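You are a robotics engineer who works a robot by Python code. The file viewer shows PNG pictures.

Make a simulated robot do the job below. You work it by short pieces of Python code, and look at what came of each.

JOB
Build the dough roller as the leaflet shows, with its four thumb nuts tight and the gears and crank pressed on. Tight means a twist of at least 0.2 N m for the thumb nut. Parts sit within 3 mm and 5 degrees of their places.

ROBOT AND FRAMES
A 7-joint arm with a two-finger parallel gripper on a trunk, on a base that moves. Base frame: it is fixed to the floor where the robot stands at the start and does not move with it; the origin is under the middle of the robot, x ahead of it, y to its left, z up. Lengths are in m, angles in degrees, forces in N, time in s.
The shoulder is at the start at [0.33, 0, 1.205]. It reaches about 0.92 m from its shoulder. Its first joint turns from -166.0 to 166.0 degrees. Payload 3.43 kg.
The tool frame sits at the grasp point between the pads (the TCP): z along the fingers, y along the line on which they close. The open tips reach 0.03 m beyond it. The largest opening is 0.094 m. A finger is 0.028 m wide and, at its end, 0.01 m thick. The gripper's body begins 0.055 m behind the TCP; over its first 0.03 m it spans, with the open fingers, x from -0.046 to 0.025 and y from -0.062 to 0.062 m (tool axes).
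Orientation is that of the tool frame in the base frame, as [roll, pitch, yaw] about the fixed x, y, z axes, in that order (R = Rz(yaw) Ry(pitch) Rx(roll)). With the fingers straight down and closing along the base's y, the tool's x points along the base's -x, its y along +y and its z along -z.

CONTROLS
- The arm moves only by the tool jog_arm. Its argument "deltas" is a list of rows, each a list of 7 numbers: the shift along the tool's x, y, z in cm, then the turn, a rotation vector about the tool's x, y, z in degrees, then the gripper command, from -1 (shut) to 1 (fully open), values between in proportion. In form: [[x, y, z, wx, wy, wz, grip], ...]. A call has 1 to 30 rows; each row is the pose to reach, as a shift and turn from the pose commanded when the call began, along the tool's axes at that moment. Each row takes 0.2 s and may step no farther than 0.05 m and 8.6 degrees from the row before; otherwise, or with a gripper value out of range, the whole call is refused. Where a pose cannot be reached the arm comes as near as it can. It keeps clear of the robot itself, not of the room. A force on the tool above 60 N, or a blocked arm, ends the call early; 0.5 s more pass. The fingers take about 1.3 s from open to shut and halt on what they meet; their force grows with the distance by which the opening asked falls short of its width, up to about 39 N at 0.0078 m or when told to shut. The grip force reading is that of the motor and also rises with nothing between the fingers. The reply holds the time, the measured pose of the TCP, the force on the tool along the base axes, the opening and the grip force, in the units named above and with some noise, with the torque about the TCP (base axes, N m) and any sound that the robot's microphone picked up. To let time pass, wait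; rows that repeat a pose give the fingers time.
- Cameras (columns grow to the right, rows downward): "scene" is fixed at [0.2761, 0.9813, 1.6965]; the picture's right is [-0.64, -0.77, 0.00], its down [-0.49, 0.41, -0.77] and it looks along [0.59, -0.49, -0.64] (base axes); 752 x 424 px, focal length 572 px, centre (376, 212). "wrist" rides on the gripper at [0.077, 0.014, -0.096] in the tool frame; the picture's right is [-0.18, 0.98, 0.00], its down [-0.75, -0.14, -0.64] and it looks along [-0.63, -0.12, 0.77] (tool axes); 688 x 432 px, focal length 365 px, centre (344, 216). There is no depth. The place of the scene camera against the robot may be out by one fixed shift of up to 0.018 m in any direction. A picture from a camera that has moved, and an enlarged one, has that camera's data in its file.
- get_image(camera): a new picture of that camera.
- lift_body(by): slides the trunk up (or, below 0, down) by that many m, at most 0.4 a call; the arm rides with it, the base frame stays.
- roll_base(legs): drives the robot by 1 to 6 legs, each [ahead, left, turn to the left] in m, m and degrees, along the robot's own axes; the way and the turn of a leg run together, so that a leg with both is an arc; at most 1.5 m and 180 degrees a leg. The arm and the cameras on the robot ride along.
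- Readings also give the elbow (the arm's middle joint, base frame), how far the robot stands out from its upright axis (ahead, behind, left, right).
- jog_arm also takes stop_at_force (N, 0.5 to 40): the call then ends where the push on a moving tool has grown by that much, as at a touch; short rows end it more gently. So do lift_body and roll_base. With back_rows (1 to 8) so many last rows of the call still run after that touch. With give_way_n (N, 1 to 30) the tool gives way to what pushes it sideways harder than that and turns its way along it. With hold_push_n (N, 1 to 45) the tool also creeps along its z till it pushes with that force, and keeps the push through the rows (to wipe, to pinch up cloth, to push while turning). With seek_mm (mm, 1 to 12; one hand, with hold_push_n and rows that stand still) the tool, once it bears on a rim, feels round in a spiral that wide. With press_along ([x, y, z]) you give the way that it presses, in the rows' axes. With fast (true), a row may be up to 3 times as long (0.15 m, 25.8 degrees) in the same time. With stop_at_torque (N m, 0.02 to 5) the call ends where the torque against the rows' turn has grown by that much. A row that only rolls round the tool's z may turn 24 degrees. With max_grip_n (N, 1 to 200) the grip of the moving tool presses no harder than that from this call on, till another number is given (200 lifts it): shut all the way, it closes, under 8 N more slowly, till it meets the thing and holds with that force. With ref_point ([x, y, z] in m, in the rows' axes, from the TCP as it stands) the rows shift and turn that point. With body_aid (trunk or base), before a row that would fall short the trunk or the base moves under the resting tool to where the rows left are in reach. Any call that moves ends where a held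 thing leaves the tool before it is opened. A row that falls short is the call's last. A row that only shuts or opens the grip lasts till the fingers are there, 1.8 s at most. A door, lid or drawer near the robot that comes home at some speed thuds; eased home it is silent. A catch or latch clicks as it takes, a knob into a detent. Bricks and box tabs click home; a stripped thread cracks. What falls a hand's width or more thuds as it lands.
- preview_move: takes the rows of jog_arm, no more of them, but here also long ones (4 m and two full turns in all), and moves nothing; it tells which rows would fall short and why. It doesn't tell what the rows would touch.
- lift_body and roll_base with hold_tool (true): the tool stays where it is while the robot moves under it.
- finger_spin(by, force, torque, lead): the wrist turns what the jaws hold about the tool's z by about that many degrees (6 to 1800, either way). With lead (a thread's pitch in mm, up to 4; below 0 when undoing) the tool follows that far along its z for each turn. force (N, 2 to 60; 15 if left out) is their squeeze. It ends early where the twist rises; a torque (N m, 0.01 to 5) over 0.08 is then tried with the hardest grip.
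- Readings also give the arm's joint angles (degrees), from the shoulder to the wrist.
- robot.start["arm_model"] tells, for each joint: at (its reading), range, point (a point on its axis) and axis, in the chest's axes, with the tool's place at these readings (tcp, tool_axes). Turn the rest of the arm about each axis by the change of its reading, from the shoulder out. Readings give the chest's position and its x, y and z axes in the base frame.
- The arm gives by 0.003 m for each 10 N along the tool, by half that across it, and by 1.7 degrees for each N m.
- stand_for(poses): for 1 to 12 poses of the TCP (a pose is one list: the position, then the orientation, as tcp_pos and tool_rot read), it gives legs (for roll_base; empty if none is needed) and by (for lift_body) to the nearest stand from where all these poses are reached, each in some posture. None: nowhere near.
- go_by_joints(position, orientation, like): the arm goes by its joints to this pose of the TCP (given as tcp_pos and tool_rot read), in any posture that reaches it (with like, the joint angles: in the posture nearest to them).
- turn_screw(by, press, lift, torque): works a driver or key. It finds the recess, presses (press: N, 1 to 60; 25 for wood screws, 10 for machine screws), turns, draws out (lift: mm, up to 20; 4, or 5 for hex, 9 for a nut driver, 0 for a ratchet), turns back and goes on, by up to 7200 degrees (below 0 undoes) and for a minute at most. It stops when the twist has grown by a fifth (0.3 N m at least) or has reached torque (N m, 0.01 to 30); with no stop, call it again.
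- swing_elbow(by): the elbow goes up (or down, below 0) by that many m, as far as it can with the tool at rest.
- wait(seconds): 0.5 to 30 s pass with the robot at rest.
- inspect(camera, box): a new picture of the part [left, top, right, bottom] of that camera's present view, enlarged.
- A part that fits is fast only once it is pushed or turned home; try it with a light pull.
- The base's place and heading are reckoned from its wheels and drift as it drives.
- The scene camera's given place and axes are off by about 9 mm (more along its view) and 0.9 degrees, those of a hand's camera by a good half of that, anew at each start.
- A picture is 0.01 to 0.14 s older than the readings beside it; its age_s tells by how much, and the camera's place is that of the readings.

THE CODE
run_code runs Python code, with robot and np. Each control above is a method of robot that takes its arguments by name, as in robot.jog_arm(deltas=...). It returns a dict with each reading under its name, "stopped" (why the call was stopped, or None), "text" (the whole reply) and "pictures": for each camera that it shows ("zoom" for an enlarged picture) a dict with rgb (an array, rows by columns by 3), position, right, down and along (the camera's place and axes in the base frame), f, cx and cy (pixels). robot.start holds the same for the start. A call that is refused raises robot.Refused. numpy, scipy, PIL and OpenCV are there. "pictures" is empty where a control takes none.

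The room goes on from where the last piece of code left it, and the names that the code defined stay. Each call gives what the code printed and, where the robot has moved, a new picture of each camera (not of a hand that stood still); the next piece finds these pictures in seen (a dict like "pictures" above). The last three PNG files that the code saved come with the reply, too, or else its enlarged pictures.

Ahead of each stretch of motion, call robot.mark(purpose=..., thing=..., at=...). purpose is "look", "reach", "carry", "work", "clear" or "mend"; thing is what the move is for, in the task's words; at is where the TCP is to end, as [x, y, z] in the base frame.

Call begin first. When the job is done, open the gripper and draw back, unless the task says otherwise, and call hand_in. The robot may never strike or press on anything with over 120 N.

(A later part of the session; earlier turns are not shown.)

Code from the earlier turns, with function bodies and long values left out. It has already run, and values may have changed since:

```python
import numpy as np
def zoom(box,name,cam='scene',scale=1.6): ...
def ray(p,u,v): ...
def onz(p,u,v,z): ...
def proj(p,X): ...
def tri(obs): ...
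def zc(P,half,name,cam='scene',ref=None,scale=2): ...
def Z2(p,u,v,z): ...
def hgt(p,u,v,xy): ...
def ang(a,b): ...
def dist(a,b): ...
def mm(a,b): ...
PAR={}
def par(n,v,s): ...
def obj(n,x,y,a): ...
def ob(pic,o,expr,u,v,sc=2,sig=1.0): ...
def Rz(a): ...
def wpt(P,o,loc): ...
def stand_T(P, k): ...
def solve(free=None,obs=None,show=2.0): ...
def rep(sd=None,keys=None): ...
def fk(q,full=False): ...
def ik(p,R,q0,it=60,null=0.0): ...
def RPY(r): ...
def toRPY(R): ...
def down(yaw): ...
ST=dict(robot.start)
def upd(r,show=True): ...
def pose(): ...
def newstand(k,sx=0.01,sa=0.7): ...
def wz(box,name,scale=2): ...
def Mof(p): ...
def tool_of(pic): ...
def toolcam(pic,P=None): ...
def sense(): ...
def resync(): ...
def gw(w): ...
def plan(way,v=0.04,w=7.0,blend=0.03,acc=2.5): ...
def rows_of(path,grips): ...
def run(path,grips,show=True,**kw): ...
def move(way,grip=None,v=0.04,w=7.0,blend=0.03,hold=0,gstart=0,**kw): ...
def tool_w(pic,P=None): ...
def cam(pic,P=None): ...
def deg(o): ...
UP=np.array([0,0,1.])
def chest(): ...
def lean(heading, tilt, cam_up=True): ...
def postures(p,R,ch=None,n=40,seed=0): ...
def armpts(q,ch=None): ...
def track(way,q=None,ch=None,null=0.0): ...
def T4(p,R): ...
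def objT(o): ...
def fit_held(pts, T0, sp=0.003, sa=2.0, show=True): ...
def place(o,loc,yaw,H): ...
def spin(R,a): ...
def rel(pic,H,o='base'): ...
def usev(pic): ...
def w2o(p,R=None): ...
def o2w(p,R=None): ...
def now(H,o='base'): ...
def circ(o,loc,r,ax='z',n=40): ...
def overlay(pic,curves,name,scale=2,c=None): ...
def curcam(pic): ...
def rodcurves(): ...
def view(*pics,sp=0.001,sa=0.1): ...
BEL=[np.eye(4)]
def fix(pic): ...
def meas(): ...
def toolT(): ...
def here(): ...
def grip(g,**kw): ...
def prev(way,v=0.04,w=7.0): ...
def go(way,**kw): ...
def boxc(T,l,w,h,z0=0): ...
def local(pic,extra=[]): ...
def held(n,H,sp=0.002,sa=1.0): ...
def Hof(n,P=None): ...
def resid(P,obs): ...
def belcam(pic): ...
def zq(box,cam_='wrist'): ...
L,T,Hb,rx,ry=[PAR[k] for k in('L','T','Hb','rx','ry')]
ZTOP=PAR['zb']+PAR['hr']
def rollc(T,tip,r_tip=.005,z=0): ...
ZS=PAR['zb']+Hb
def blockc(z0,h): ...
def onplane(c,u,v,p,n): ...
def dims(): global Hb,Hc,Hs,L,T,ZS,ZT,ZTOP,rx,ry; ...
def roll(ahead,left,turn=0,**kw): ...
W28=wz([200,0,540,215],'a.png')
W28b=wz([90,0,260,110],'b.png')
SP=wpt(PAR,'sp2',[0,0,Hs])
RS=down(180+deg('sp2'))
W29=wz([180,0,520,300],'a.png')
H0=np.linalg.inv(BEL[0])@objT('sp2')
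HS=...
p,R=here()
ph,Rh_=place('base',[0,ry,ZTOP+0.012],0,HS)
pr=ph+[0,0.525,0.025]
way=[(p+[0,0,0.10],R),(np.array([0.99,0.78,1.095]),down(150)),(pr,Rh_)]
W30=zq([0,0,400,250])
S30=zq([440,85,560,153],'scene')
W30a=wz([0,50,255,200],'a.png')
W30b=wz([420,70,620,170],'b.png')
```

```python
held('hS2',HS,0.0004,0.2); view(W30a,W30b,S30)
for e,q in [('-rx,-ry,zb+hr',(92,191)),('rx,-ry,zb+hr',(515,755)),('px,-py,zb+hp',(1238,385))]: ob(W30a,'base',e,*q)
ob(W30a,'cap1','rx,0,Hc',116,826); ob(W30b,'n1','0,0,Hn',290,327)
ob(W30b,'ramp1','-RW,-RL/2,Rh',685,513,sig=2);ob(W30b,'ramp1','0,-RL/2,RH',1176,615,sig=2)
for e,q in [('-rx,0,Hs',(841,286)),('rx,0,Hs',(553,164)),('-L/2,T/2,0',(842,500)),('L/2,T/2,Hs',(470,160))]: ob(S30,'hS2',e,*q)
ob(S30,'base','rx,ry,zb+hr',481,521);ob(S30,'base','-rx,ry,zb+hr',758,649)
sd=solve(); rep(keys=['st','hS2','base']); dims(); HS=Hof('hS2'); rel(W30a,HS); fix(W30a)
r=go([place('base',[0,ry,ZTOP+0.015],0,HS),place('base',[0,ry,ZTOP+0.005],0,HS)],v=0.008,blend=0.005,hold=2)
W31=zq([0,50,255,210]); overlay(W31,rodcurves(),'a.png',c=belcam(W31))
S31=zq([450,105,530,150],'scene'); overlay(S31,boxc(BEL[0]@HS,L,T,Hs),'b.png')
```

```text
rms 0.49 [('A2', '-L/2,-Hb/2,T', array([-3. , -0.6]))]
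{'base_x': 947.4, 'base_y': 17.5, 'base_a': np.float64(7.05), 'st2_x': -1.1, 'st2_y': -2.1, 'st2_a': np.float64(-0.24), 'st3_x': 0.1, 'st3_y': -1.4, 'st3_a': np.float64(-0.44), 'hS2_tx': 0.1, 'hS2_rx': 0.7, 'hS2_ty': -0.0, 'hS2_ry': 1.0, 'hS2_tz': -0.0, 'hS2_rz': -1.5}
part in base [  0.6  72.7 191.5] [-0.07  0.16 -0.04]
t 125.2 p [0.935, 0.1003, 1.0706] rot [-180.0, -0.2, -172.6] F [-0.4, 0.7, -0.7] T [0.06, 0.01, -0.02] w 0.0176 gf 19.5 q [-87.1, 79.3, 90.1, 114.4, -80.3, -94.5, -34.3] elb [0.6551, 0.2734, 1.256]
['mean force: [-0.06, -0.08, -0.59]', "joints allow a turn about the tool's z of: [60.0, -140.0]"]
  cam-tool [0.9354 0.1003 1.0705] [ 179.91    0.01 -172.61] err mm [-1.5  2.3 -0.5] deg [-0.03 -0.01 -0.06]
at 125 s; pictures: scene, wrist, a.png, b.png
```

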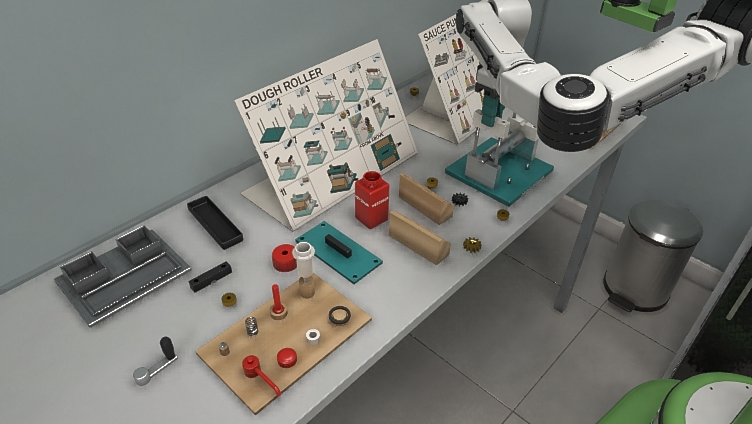

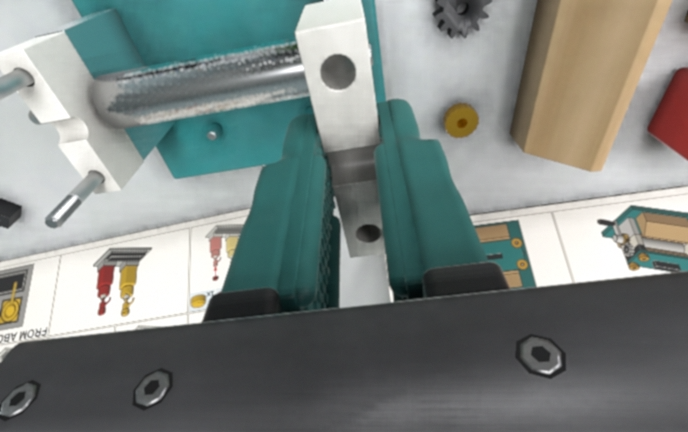

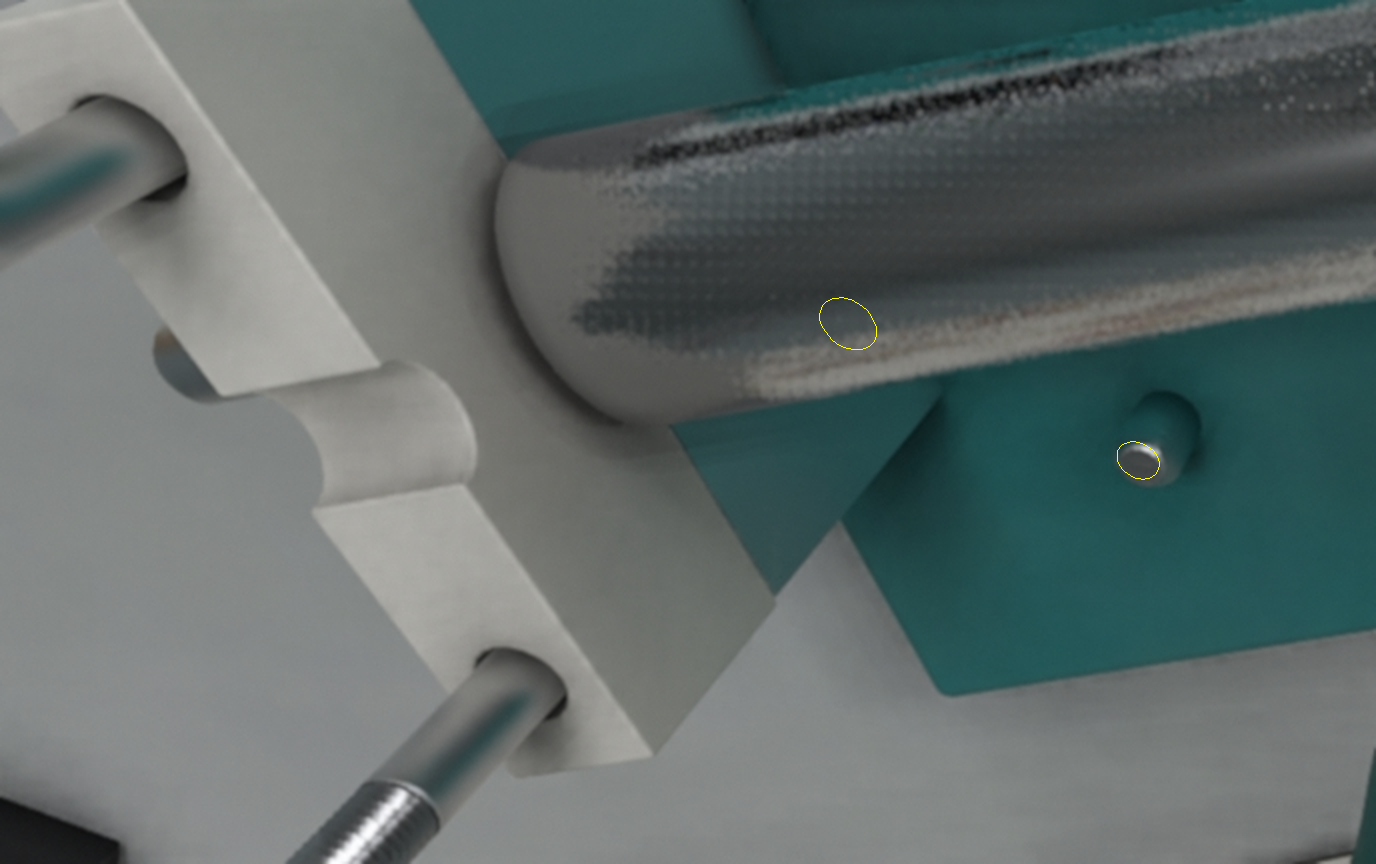

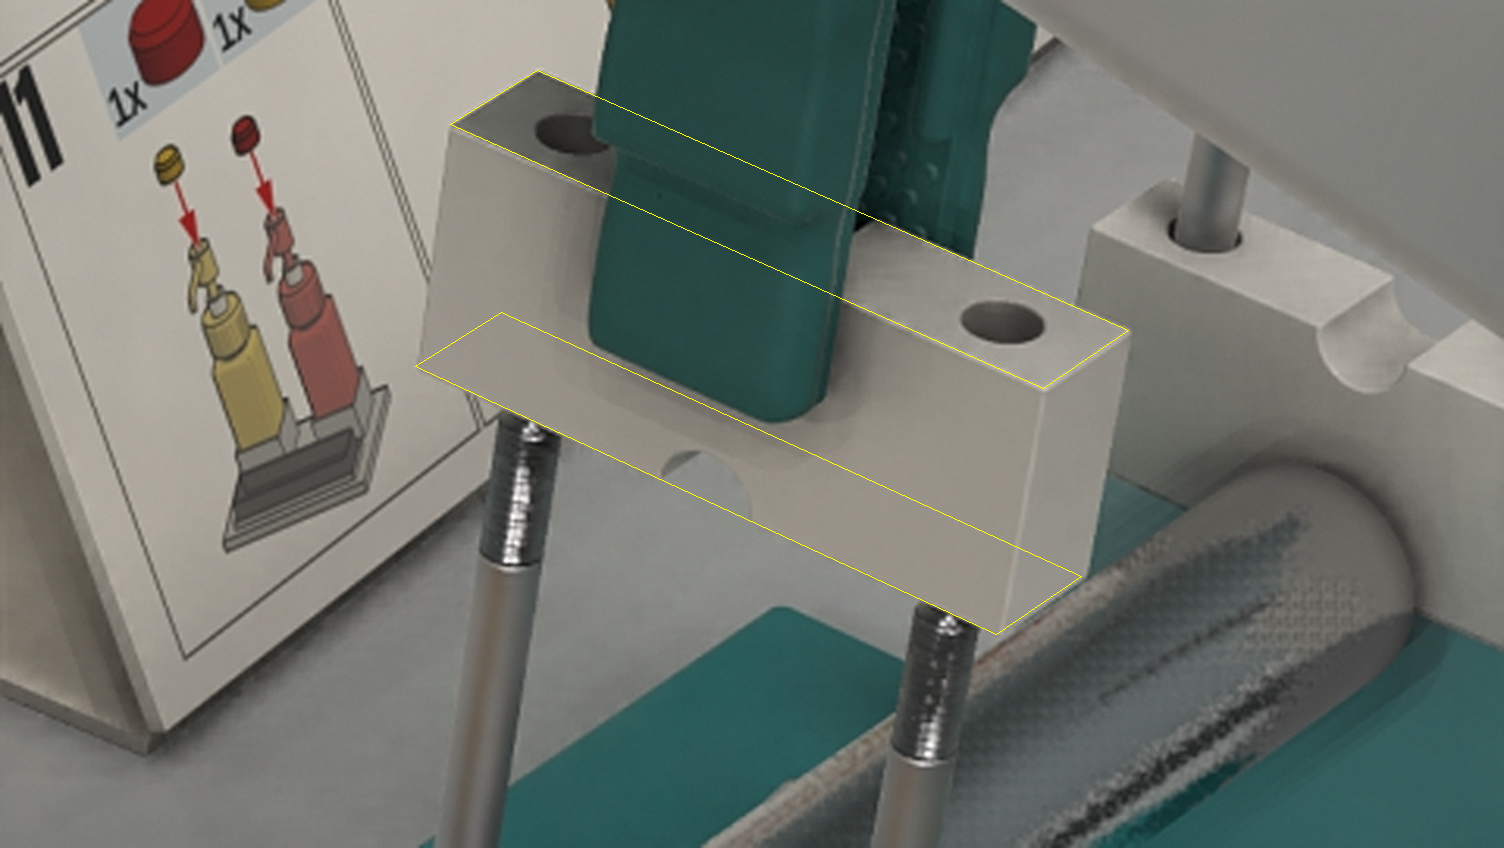

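```python
BEL[0][:3,3]+=Rz(PAR['base_a'])@np.array([-0.0002,-0.0002,0])
r=go([place('base',[0,ry,ZTOP+0.003],0,HS),place('base',[0,ry,ZS-0.0015],0,HS)],v=0.005,blend=0,stop_at_force=13); now(HS)
S32=zq([440,125,540,182],'scene'); overlay(S32,boxc(objT('base')@T4([0,ry,ZS],np.eye(3)),L,T,Hs),'b.png')
```

```text
t 129.2 p [0.9346, 0.0995, 0.9877] rot [179.9, 0.0, -172.7] F [2.0, 1.9, 3.5] T [0.07, 0.07, -0.02] w 0.0176 gf 18.9 q [-88.0, 73.1, 98.3, 111.4, -71.2, -88.7, -32.1] elb [0.647, 0.2624, 1.2136]
["joints allow a turn about the tool's z of: [100.0, -150.0]"]
  cam-tool [0.9365 0.1008 0.9885] [ 179.9     0.2  -172.51] err mm [-0.2  2.7  1.7] deg [ 0.01 -0.2   0.04]
part in base [ 0.  80.1 76.1] [-0.  0. -0.]
at 129 s; pictures: scene, wrist, b.png
```

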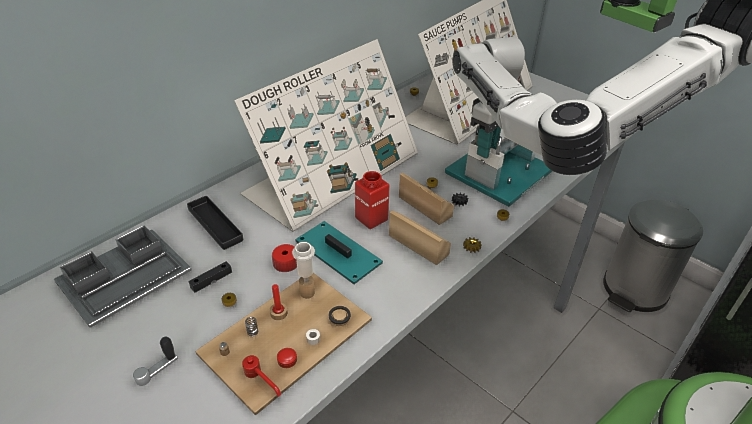

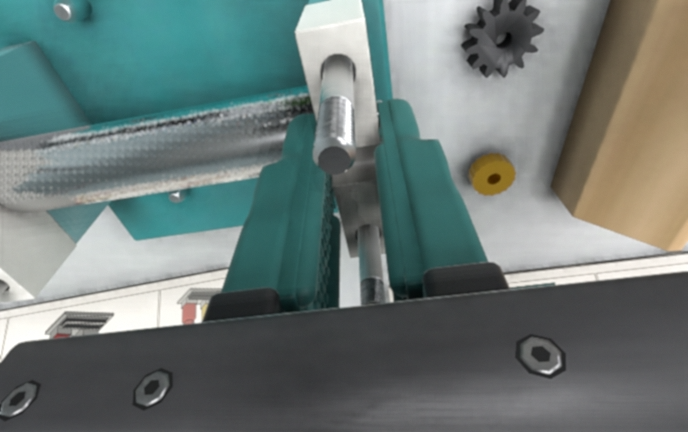

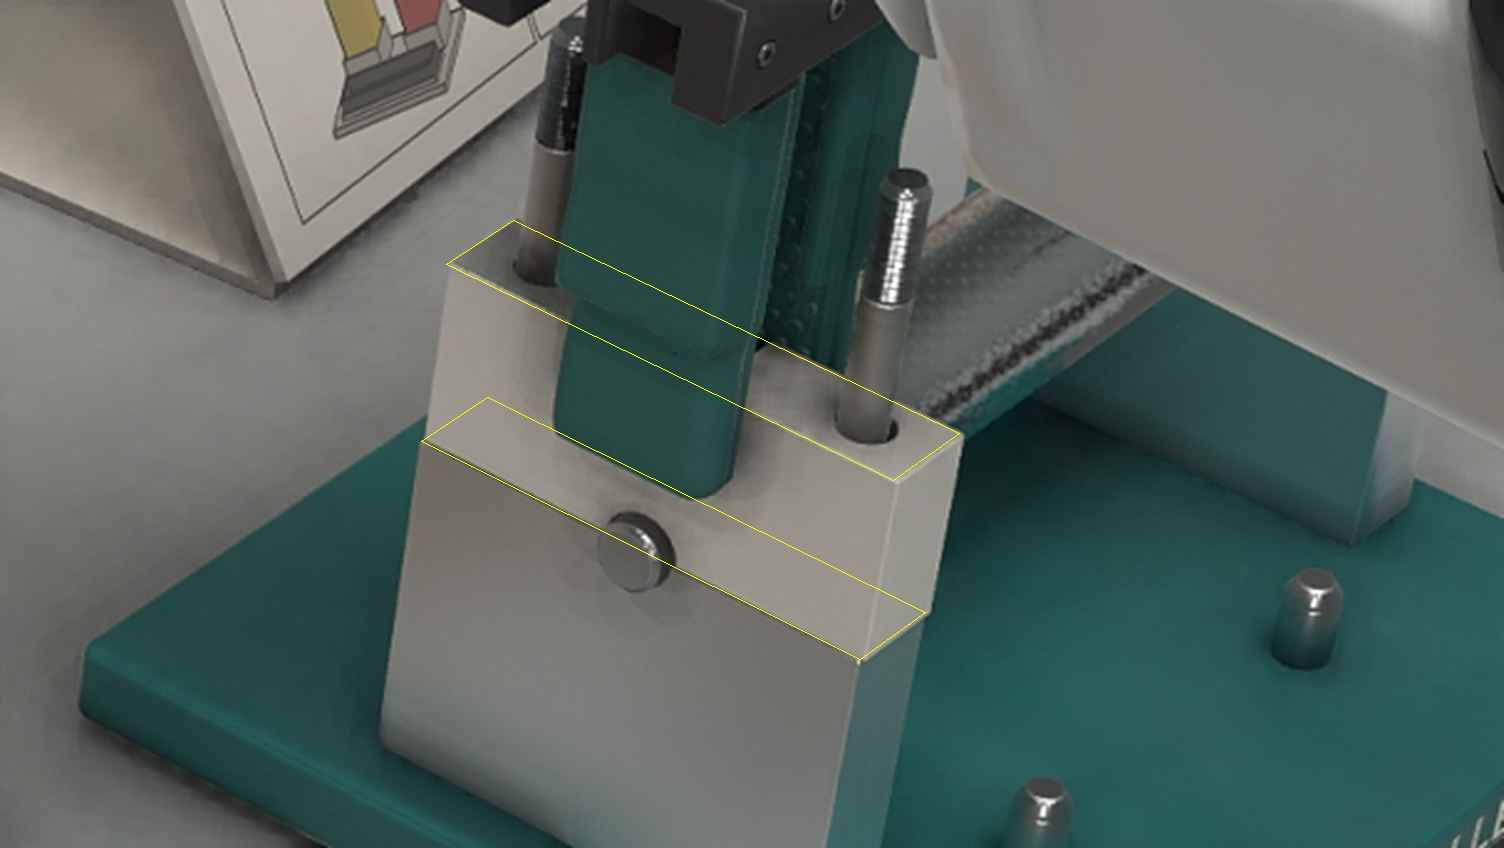

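```python
W32=wz([420,0,600,113],'c.png'); W32bel=BEL[0].copy()
robot.mark(purpose='clear',thing='second spacer',at=list(here()[0]+0.1*UP))
r=grip(gw(0.05))
R2=wpt(PAR,'ro2',[0,0,PAR['hR']]); RR=down(90+deg('ro2'))
p,R=here()
way=[(p+[0,0,0.10],R),(np.array([0.93,-0.05,1.095]),down(165)),(np.array([0.915,-0.22,1.07]),down(120)),(R2+[0,0,0.085],RR)]
robot.mark(purpose='reach',thing='wooden roller',at=list(R2+0.017*UP))
r=go(way,v=0.035,w=7.5,hold=2,grip=gw(0.066),gstart=0.3)
cs=rollc(objT('ro2'),PAR['yl2'],.004,z=PAR['hR'])
W33=zq([150,0,690,330]); overlay(W33,cs+boxc(objT('cap1'),L,T,Hc),'a.png',c=belcam(W33))
```

```text
t 130.6 p [0.9349, 0.0996, 0.9876] rot [-180.0, -0.1, -172.7] F [0.2, 0.0, 0.9] T [-0.01, 0.0, 0.01] w 0.0495 gf 0.1 q [-87.9, 73.1, 98.3, 111.2, -71.3, -88.8, -32.0] elb [0.647, 0.2624, 1.2136]
['mean force: [0.06, -0.21, -0.09]', "joints allow a turn about the tool's z of: [100.0, -150.0]"]
  cam-tool [0.9368 0.1009 0.9883] [ 179.96    0.11 -172.51] err mm [0.1 2.9 1.5] deg [-0.07 -0.12  0.04]
t 135.7 p [0.8991, -0.3374, 0.977] rot [179.9, 0.0, 98.3] F [-0.4, -0.2, 0.1] T [0.02, -0.01, 0.01] w 0.0658 gf 0.1 q [-18.6, 71.6, 98.6, 109.6, -69.7, -88.4, -10.8] elb [0.9421, -0.0102, 1.2069]
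['mean force: [-0.07, -0.01, -0.25]', "joints allow a turn about the tool's z of: [180.0, -170.0]"]
  cam-tool [ 0.9008 -0.3392  0.9783] [179.88   0.18  98.24] err mm [-0.8  3.1  2. ] deg [-0.18 -0.23  0.1 ]
Traceback (most recent call last):
  File "code71", line 11, in <module>
    W33=zq([150,0,690,330]); overlay(W33,cs+boxc(objT('cap1'),L,T,Hc),'a.png',c=belcam(W33))
  File "code49", line 9, in zq
    z=robot.inspect(camera=cam_,box=[int(x) for x in box])['pictures']['zoom']
      ~~~~~~~~~~~~~^^^^^^^^^^^^^^^^^^^^^^^^^^^^^^^^^^^^^^^
Refused: 690 is not a number from 0 to 688
at 136 s; pictures: scene, wrist, c.png
```

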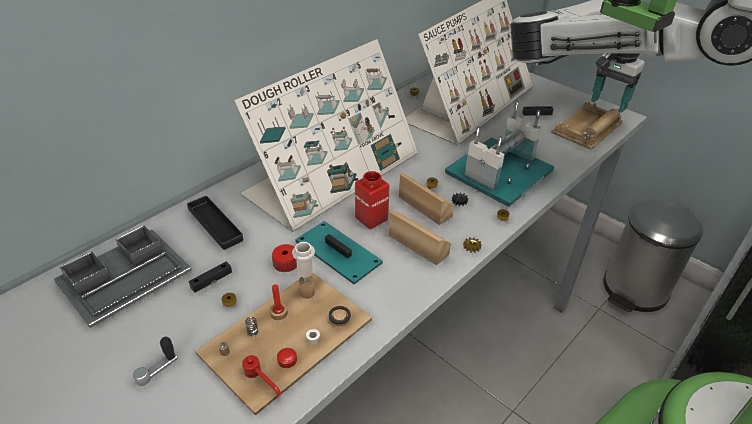

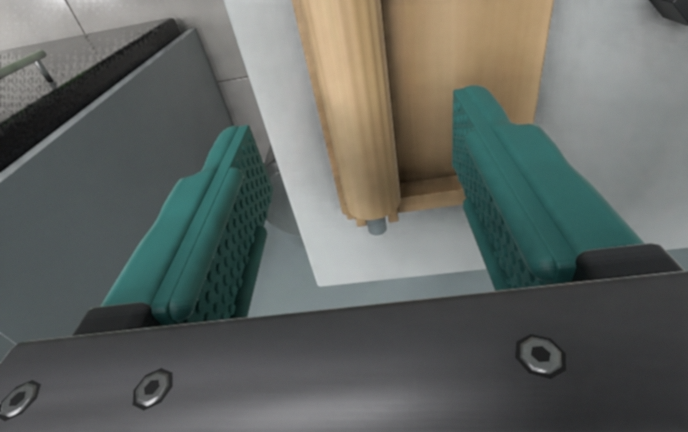

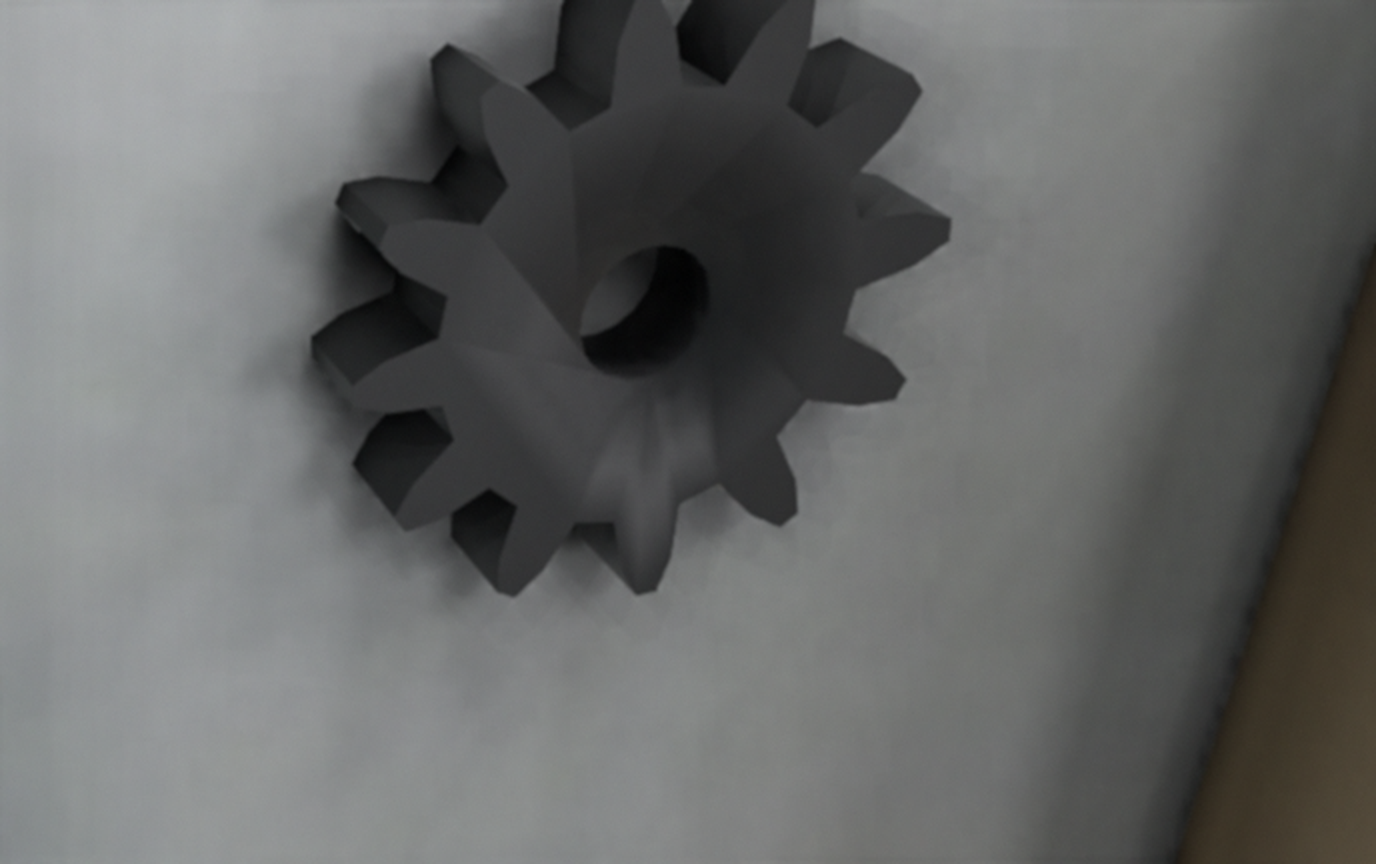

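```python
W33=zq([260,130,480,270]); overlay(W33,cs,'a.png',c=belcam(W33))
```

```text
at 136 s; pictures: a.png
```

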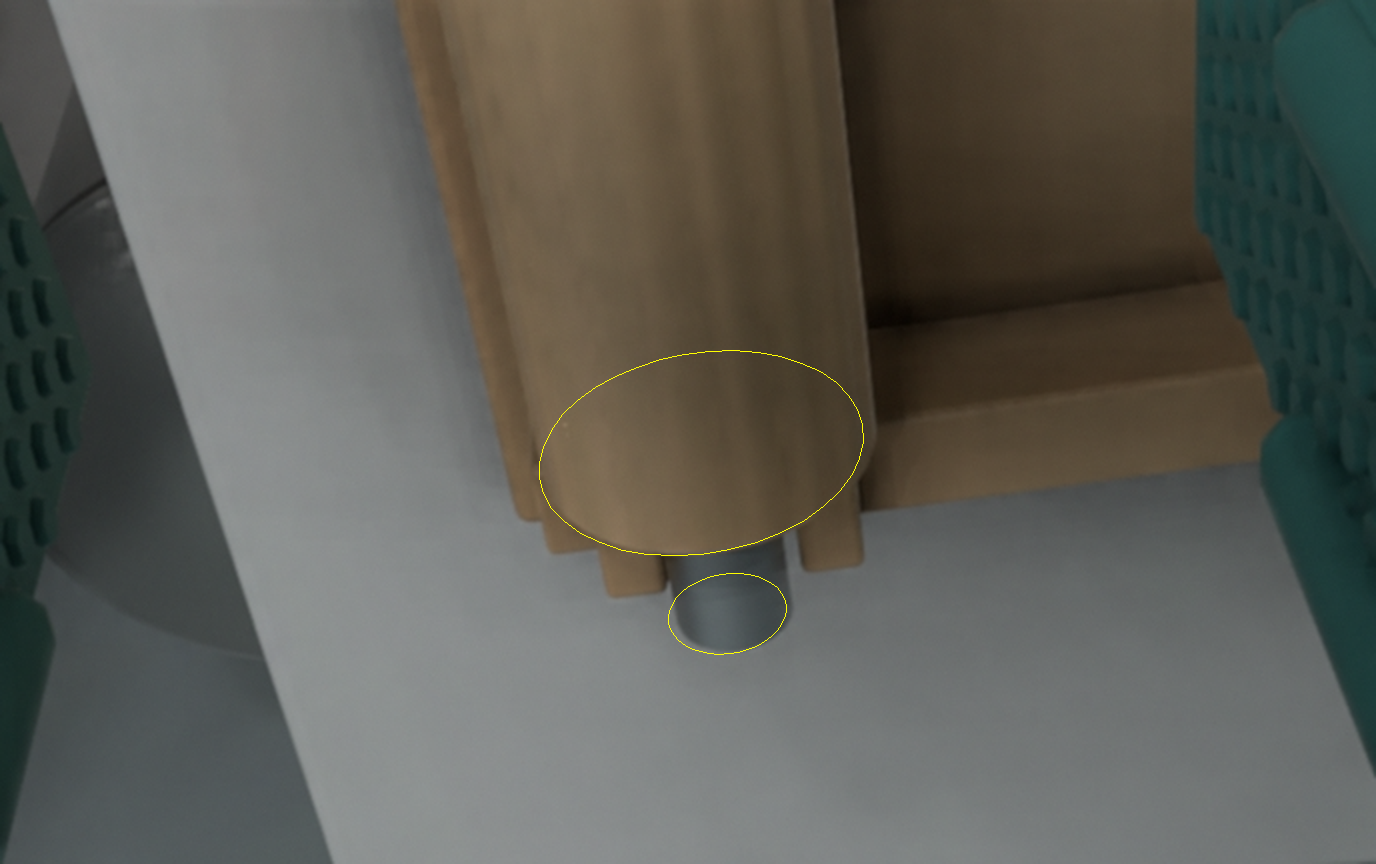

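```python
r=go([(R2+Rz(PAR['ro2_a'])@[0.0006,0,0]+[0,0,0.03-0.013],RR)],v=0.012,hold=1,grip=gw(0.06))
r=grip(-1,max_grip_n=30)
W34=zq([440,0,688,160]); S34=zq([545,85,645,142],'scene')
overlay(W34,boxc(objT('cap1'),L,T,Hc),'a.png',c=belcam(W34))
def fingc(T,w):
    out=[]
    for s in(1,-1): out.append((np.array([[.0136,s*(w/2+.001),-.02],[.0136,s*(w/2+.001),.03],[-.0136,s*(w/2+.001),.03],[-.0136,s*(w/2+.001),-.02]])@T[:3,:3].T+T[:3,3],'red'))
    return out
overlay(S34,cs+fingc(BEL[0],ST['gripper_width']),'b.png')
```

```text
t 137.6 p [0.8994, -0.3393, 0.9082] rot [179.9, 0.0, 98.2] F [-0.4, -0.1, 0.3] T [0.0, -0.01, 0.05] w 0.0608 gf 0.0 q [-18.6, 66.8, 104.2, 104.1, -63.8, -83.0, -8.2] elb [0.935, -0.0162, 1.1705]
["joints allow a turn about the tool's z of: [190.0, -190.0]"]
  cam-tool [ 0.9024 -0.3403  0.9088] [179.99   0.19  98.32] err mm [0.4 1.9 0.6] deg [-0.2  -0.12  0.18]
t 139.4 p [0.8999, -0.3393, 0.9083] rot [-180.0, 0.0, 98.2] F [-1.1, -0.3, 1.1] T [-0.03, 0.02, 0.01] w 0.031 gf 27.2 q [-18.6, 66.8, 104.1, 103.9, -63.9, -82.9, -8.0] elb [0.935, -0.0162, 1.1705]
['mean force: [0.09, -0.12, 0.11]', "joints allow a turn about the tool's z of: [190.0, -190.0]"]
  cam-tool [ 0.9027 -0.3408  0.9098] [-179.97    0.13   98.22] err mm [0.6 1.4 1.5] deg [-0.15 -0.07  0.08]
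at 139 s; pictures: scene, wrist, a.png, b.png
```

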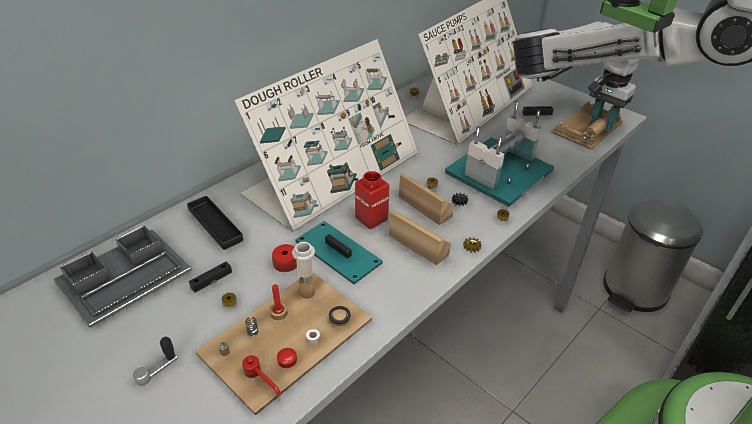

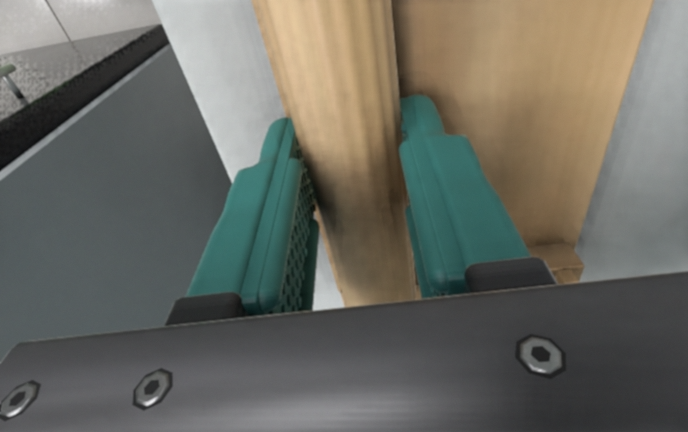

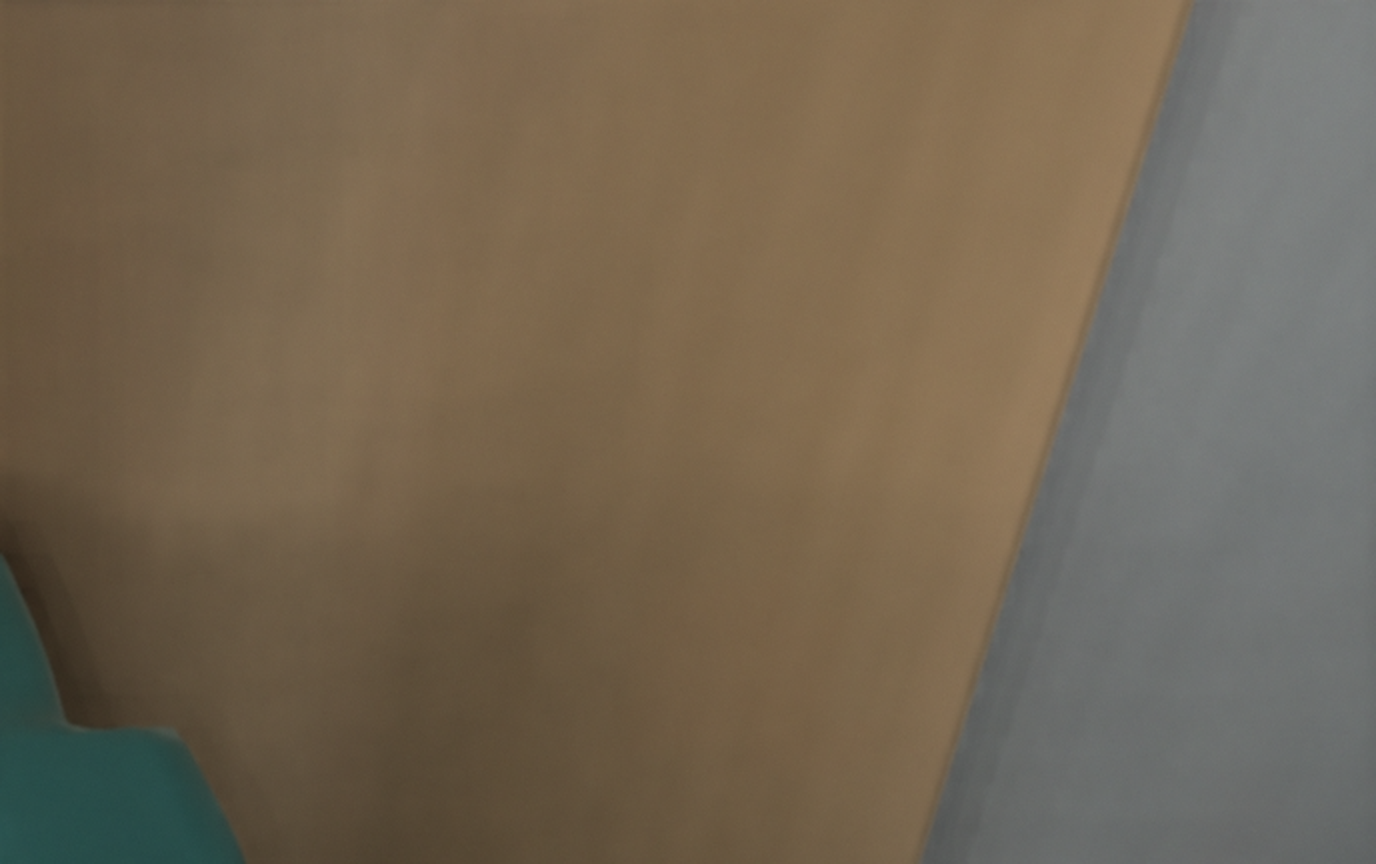

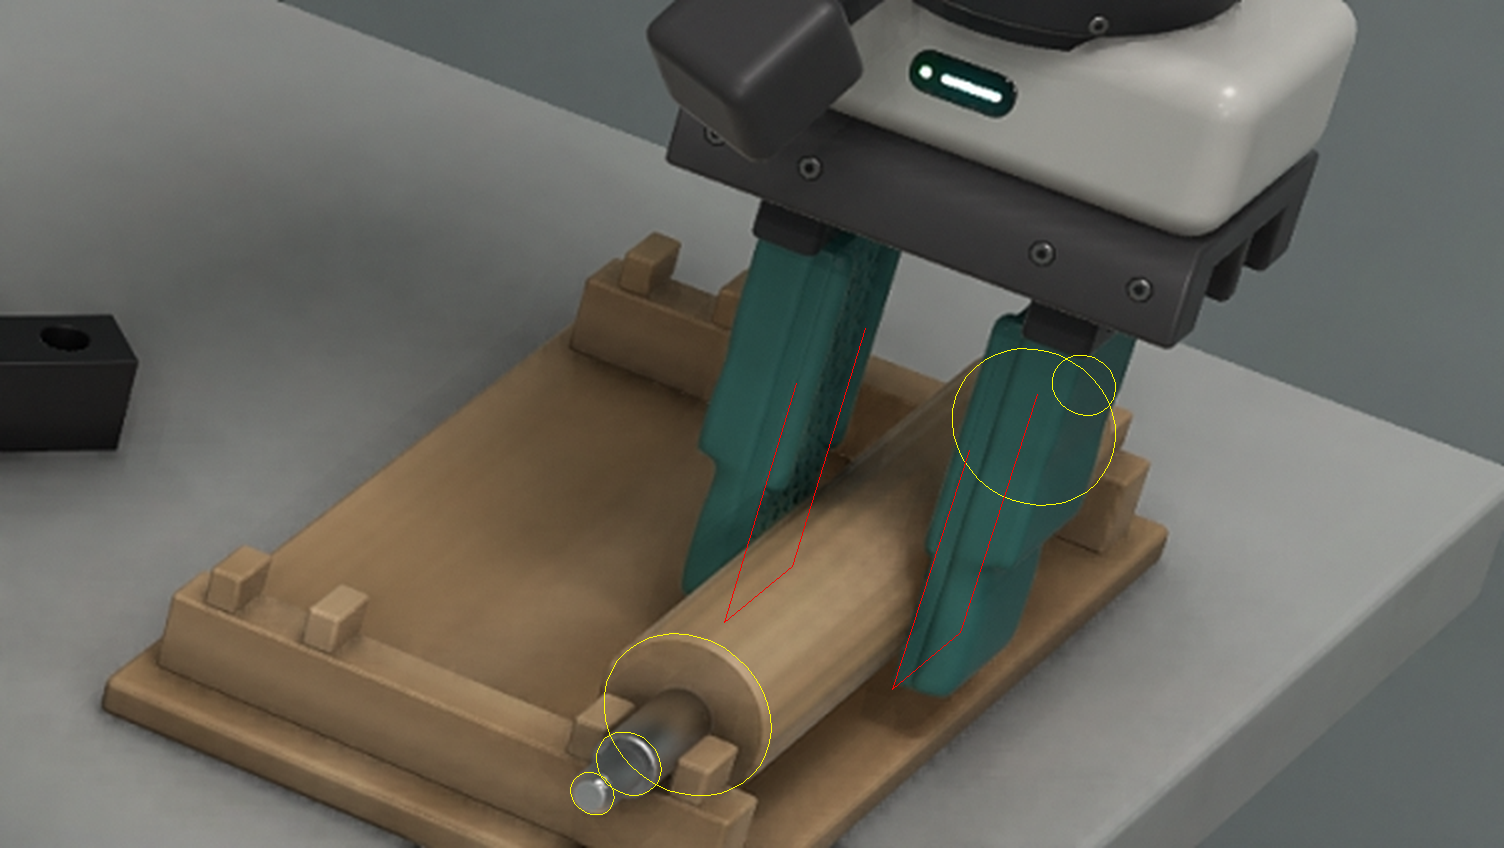

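```python
BEL[0][2,3]+=0.001
HR2=np.linalg.inv(BEL[0])@objT('ro2')@T4([0,-0.0005,PAR['hR']],np.eye(3)); HR2[1,3]=0; print(HR2[:3,3],toRPY(HR2[:3,:3]))
ZW=ZS+Hs
p,R=here()
ph,Rh_=place('base',[0,0,ZTOP+0.035],180,HR2); pl,Rl=place('base',[0,0,ZW+0.028],180,HR2)
way=[(p+[0,0,0.05],R),(p+[0.01,0.02,0.16],down(110)),(np.array([.935,-.2,1.09]),down(170)),(np.array([.945,-.06,1.09]),down(235)),(ph,Rh_)]
robot.mark(purpose='carry',thing='wooden roller',at=list(pl-0.028*UP))
r=go(way,v=0.03,w=7.5,blend=0.02)
r=go([(pl,Rl)],v=0.012,hold=1)
S35=zq([450,105,550,162],'scene'); overlay(S35,rollc(BEL[0]@HR2,PAR['yl2'],.004),'b.png')
W35=zq([150,0,560,330]); overlay(W35,rodcurves(),'a.png',c=belcam(W35))
```

```text
[-0.0005  0.      0.018 ] [180.   0.  90.]
t 145.9 p [0.9453, 0.0198, 1.0684] rot [179.8, 0.0, -82.7] F [0.0, -1.3, -2.9] T [0.01, 0.01, -0.02] w 0.031 gf 26.6 q [-77.2, 77.0, 89.9, 118.8, -78.7, -96.5, -138.3] elb [0.715, 0.2539, 1.2444]
["joints allow a turn about the tool's z of: [70.0, -40.0]"]
  cam-tool [0.9467 0.0219 1.0701] [179.9    0.39 -82.56] err mm [-0.6  3.9  0.4] deg [ 0.36  0.07 -0.05]
t 147.6 p [0.9466, 0.0218, 1.0167] rot [179.8, 0.1, -82.7] F [0.1, -0.2, -2.6] T [-0.05, 0.03, -0.01] w 0.031 gf 27.1 q [-78.0, 73.3, 95.5, 116.7, -72.7, -93.0, -136.4] elb [0.7075, 0.2528, 1.2175]
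["joints allow a turn about the tool's z of: [90.0, -40.0]"]
  cam-tool [0.9464 0.0214 1.0186] [179.85   0.37 -82.64] err mm [-0.8  3.3  0.3] deg [ 0.33  0.12 -0.13]
at 148 s; pictures: scene, wrist, b.png, a.png
```

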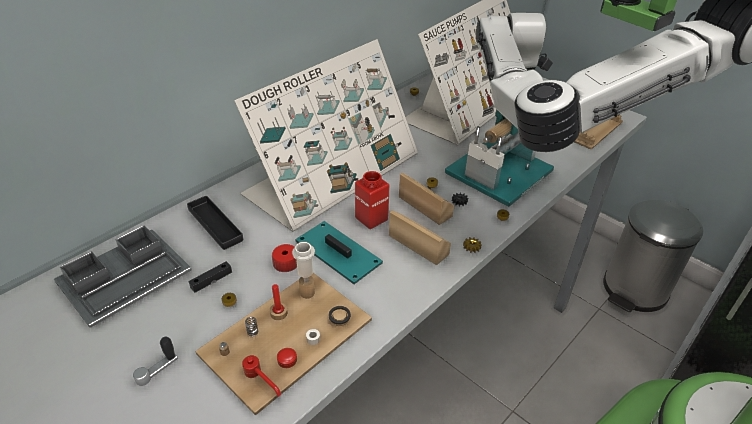

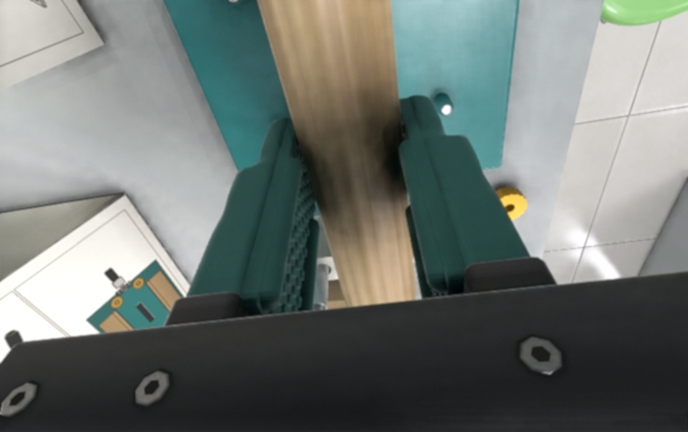

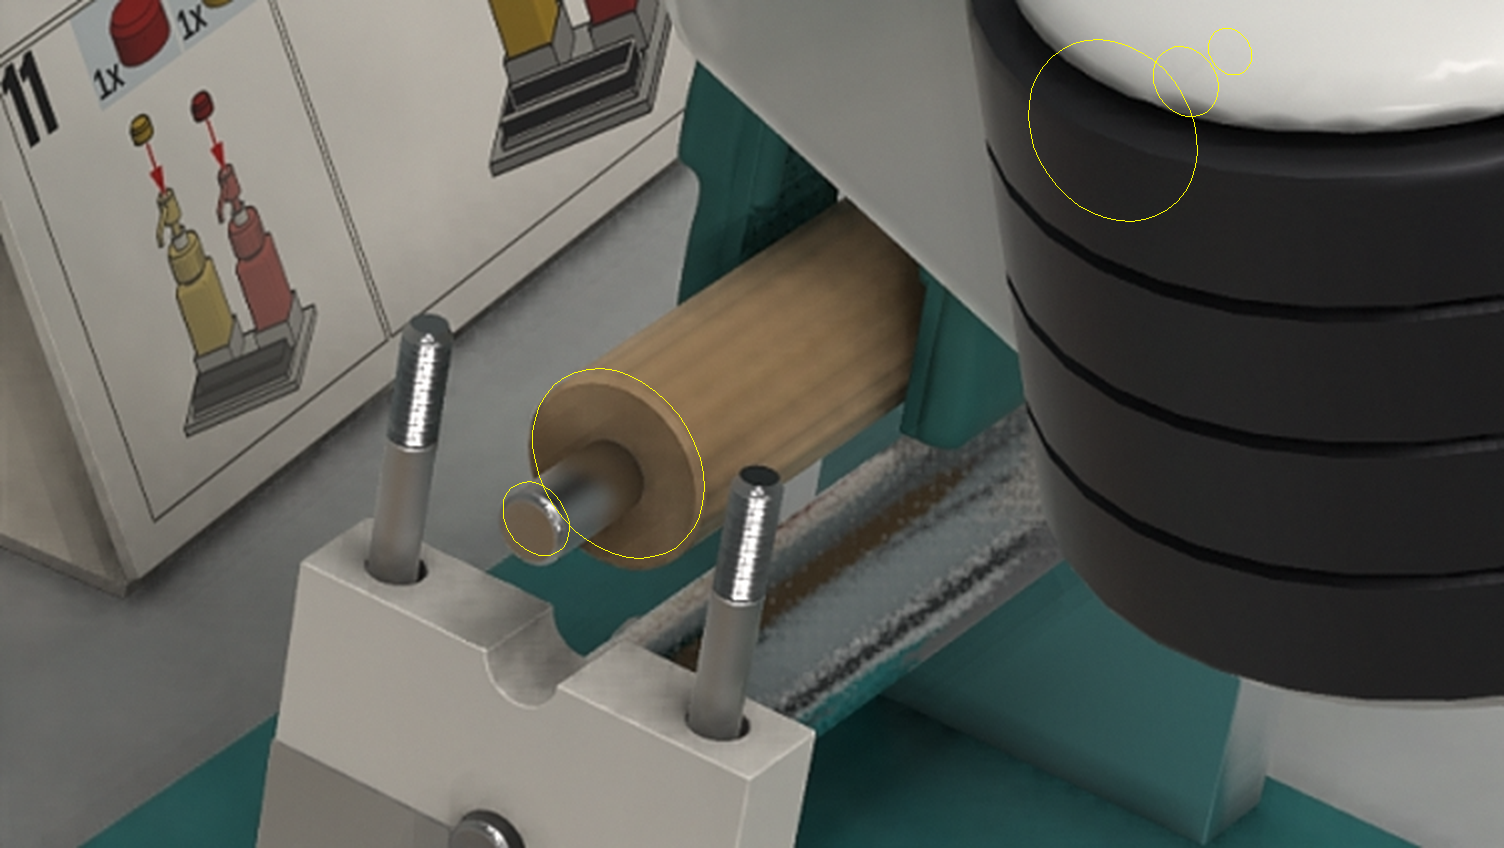

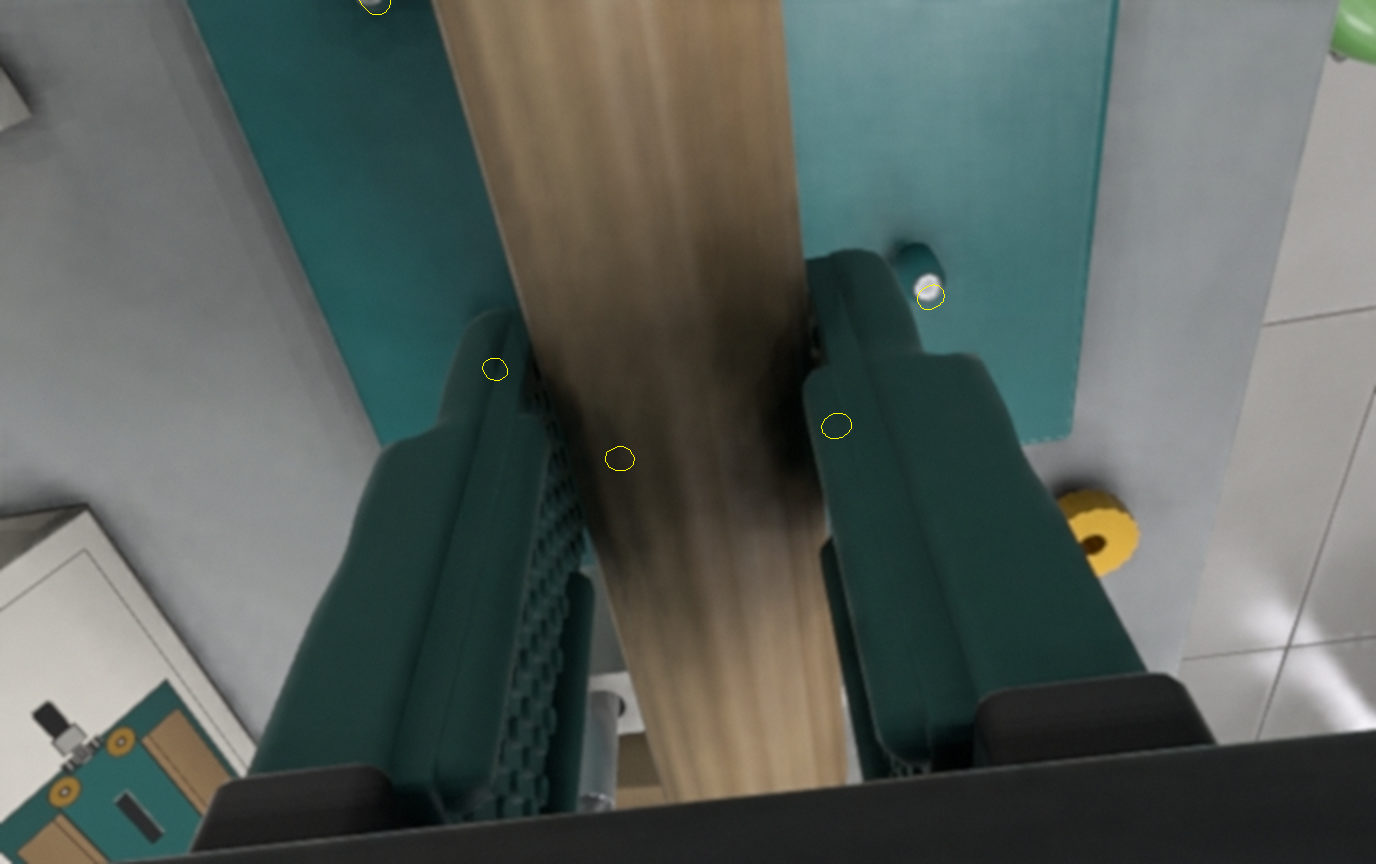

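```python
held('hR2',HR2,0.0006,0.2); view(W35,S35)
ob(W35,'base','-px,py,zb+hp',927,287);ob(W35,'n2','0,0,Hn',1093,545)
ob(S35,'hR2','0,-ys,0',532,527);ob(S35,'hR2','0,-yb,0',615,474,sig=1.5)
local(W35,['hR2_tx','hR2_ty','hR2_tz']); HR2=Hof('hR2'); rel(W35,HR2); fix(W35)
r=go([place('base',[0,0,ZW+0.02],180,HR2),place('base',[0,0,ZW-0.002],180,HR2)],v=0.004,blend=0,stop_at_force=5); now(HR2); print(ZW)
S36=zq([450,105,550,162],'scene'); overlay(S36,rollc(objT('base')@T4([0,0,ZW],Rz(np.pi)),PAR['yl2'],.004),'b.png')
```

```text
rms 0.51 []
part in base [ -0.9   2.  138.1] [ -0.31  -0.12 179.89]
STOPPED: stopped in row 10: the force on the tool changed by as much as was asked; the commanded pose now lies on the row's line, as far along as the tool got
t 150.2 p [0.9468, 0.0191, 0.9903] rot [-180.0, -0.1, -82.6] F [0.2, -0.7, -1.6] T [0.05, 0.02, 0.01] w 0.031 gf 26.5 q [-78.2, 71.5, 98.2, 115.5, -69.8, -90.7, -135.8] elb [0.7047, 0.2446, 1.2067]
["joints allow a turn about the tool's z of: [110.0, -50.0]", "stopped in row 10: the force on the tool changed by as much as was asked; the commanded pose now lies on the row's line, as far along as the tool got"]
  cam-tool [0.9475 0.02   0.9924] [-179.8     0.18  -82.48] err mm [0. 0. 0.] deg [0. 0. 0.]
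part in base [ -0.    0.  110.9] [  0.   0. 180.]
0.11088482883129909
at 150 s; pictures: scene, wrist, b.png
```

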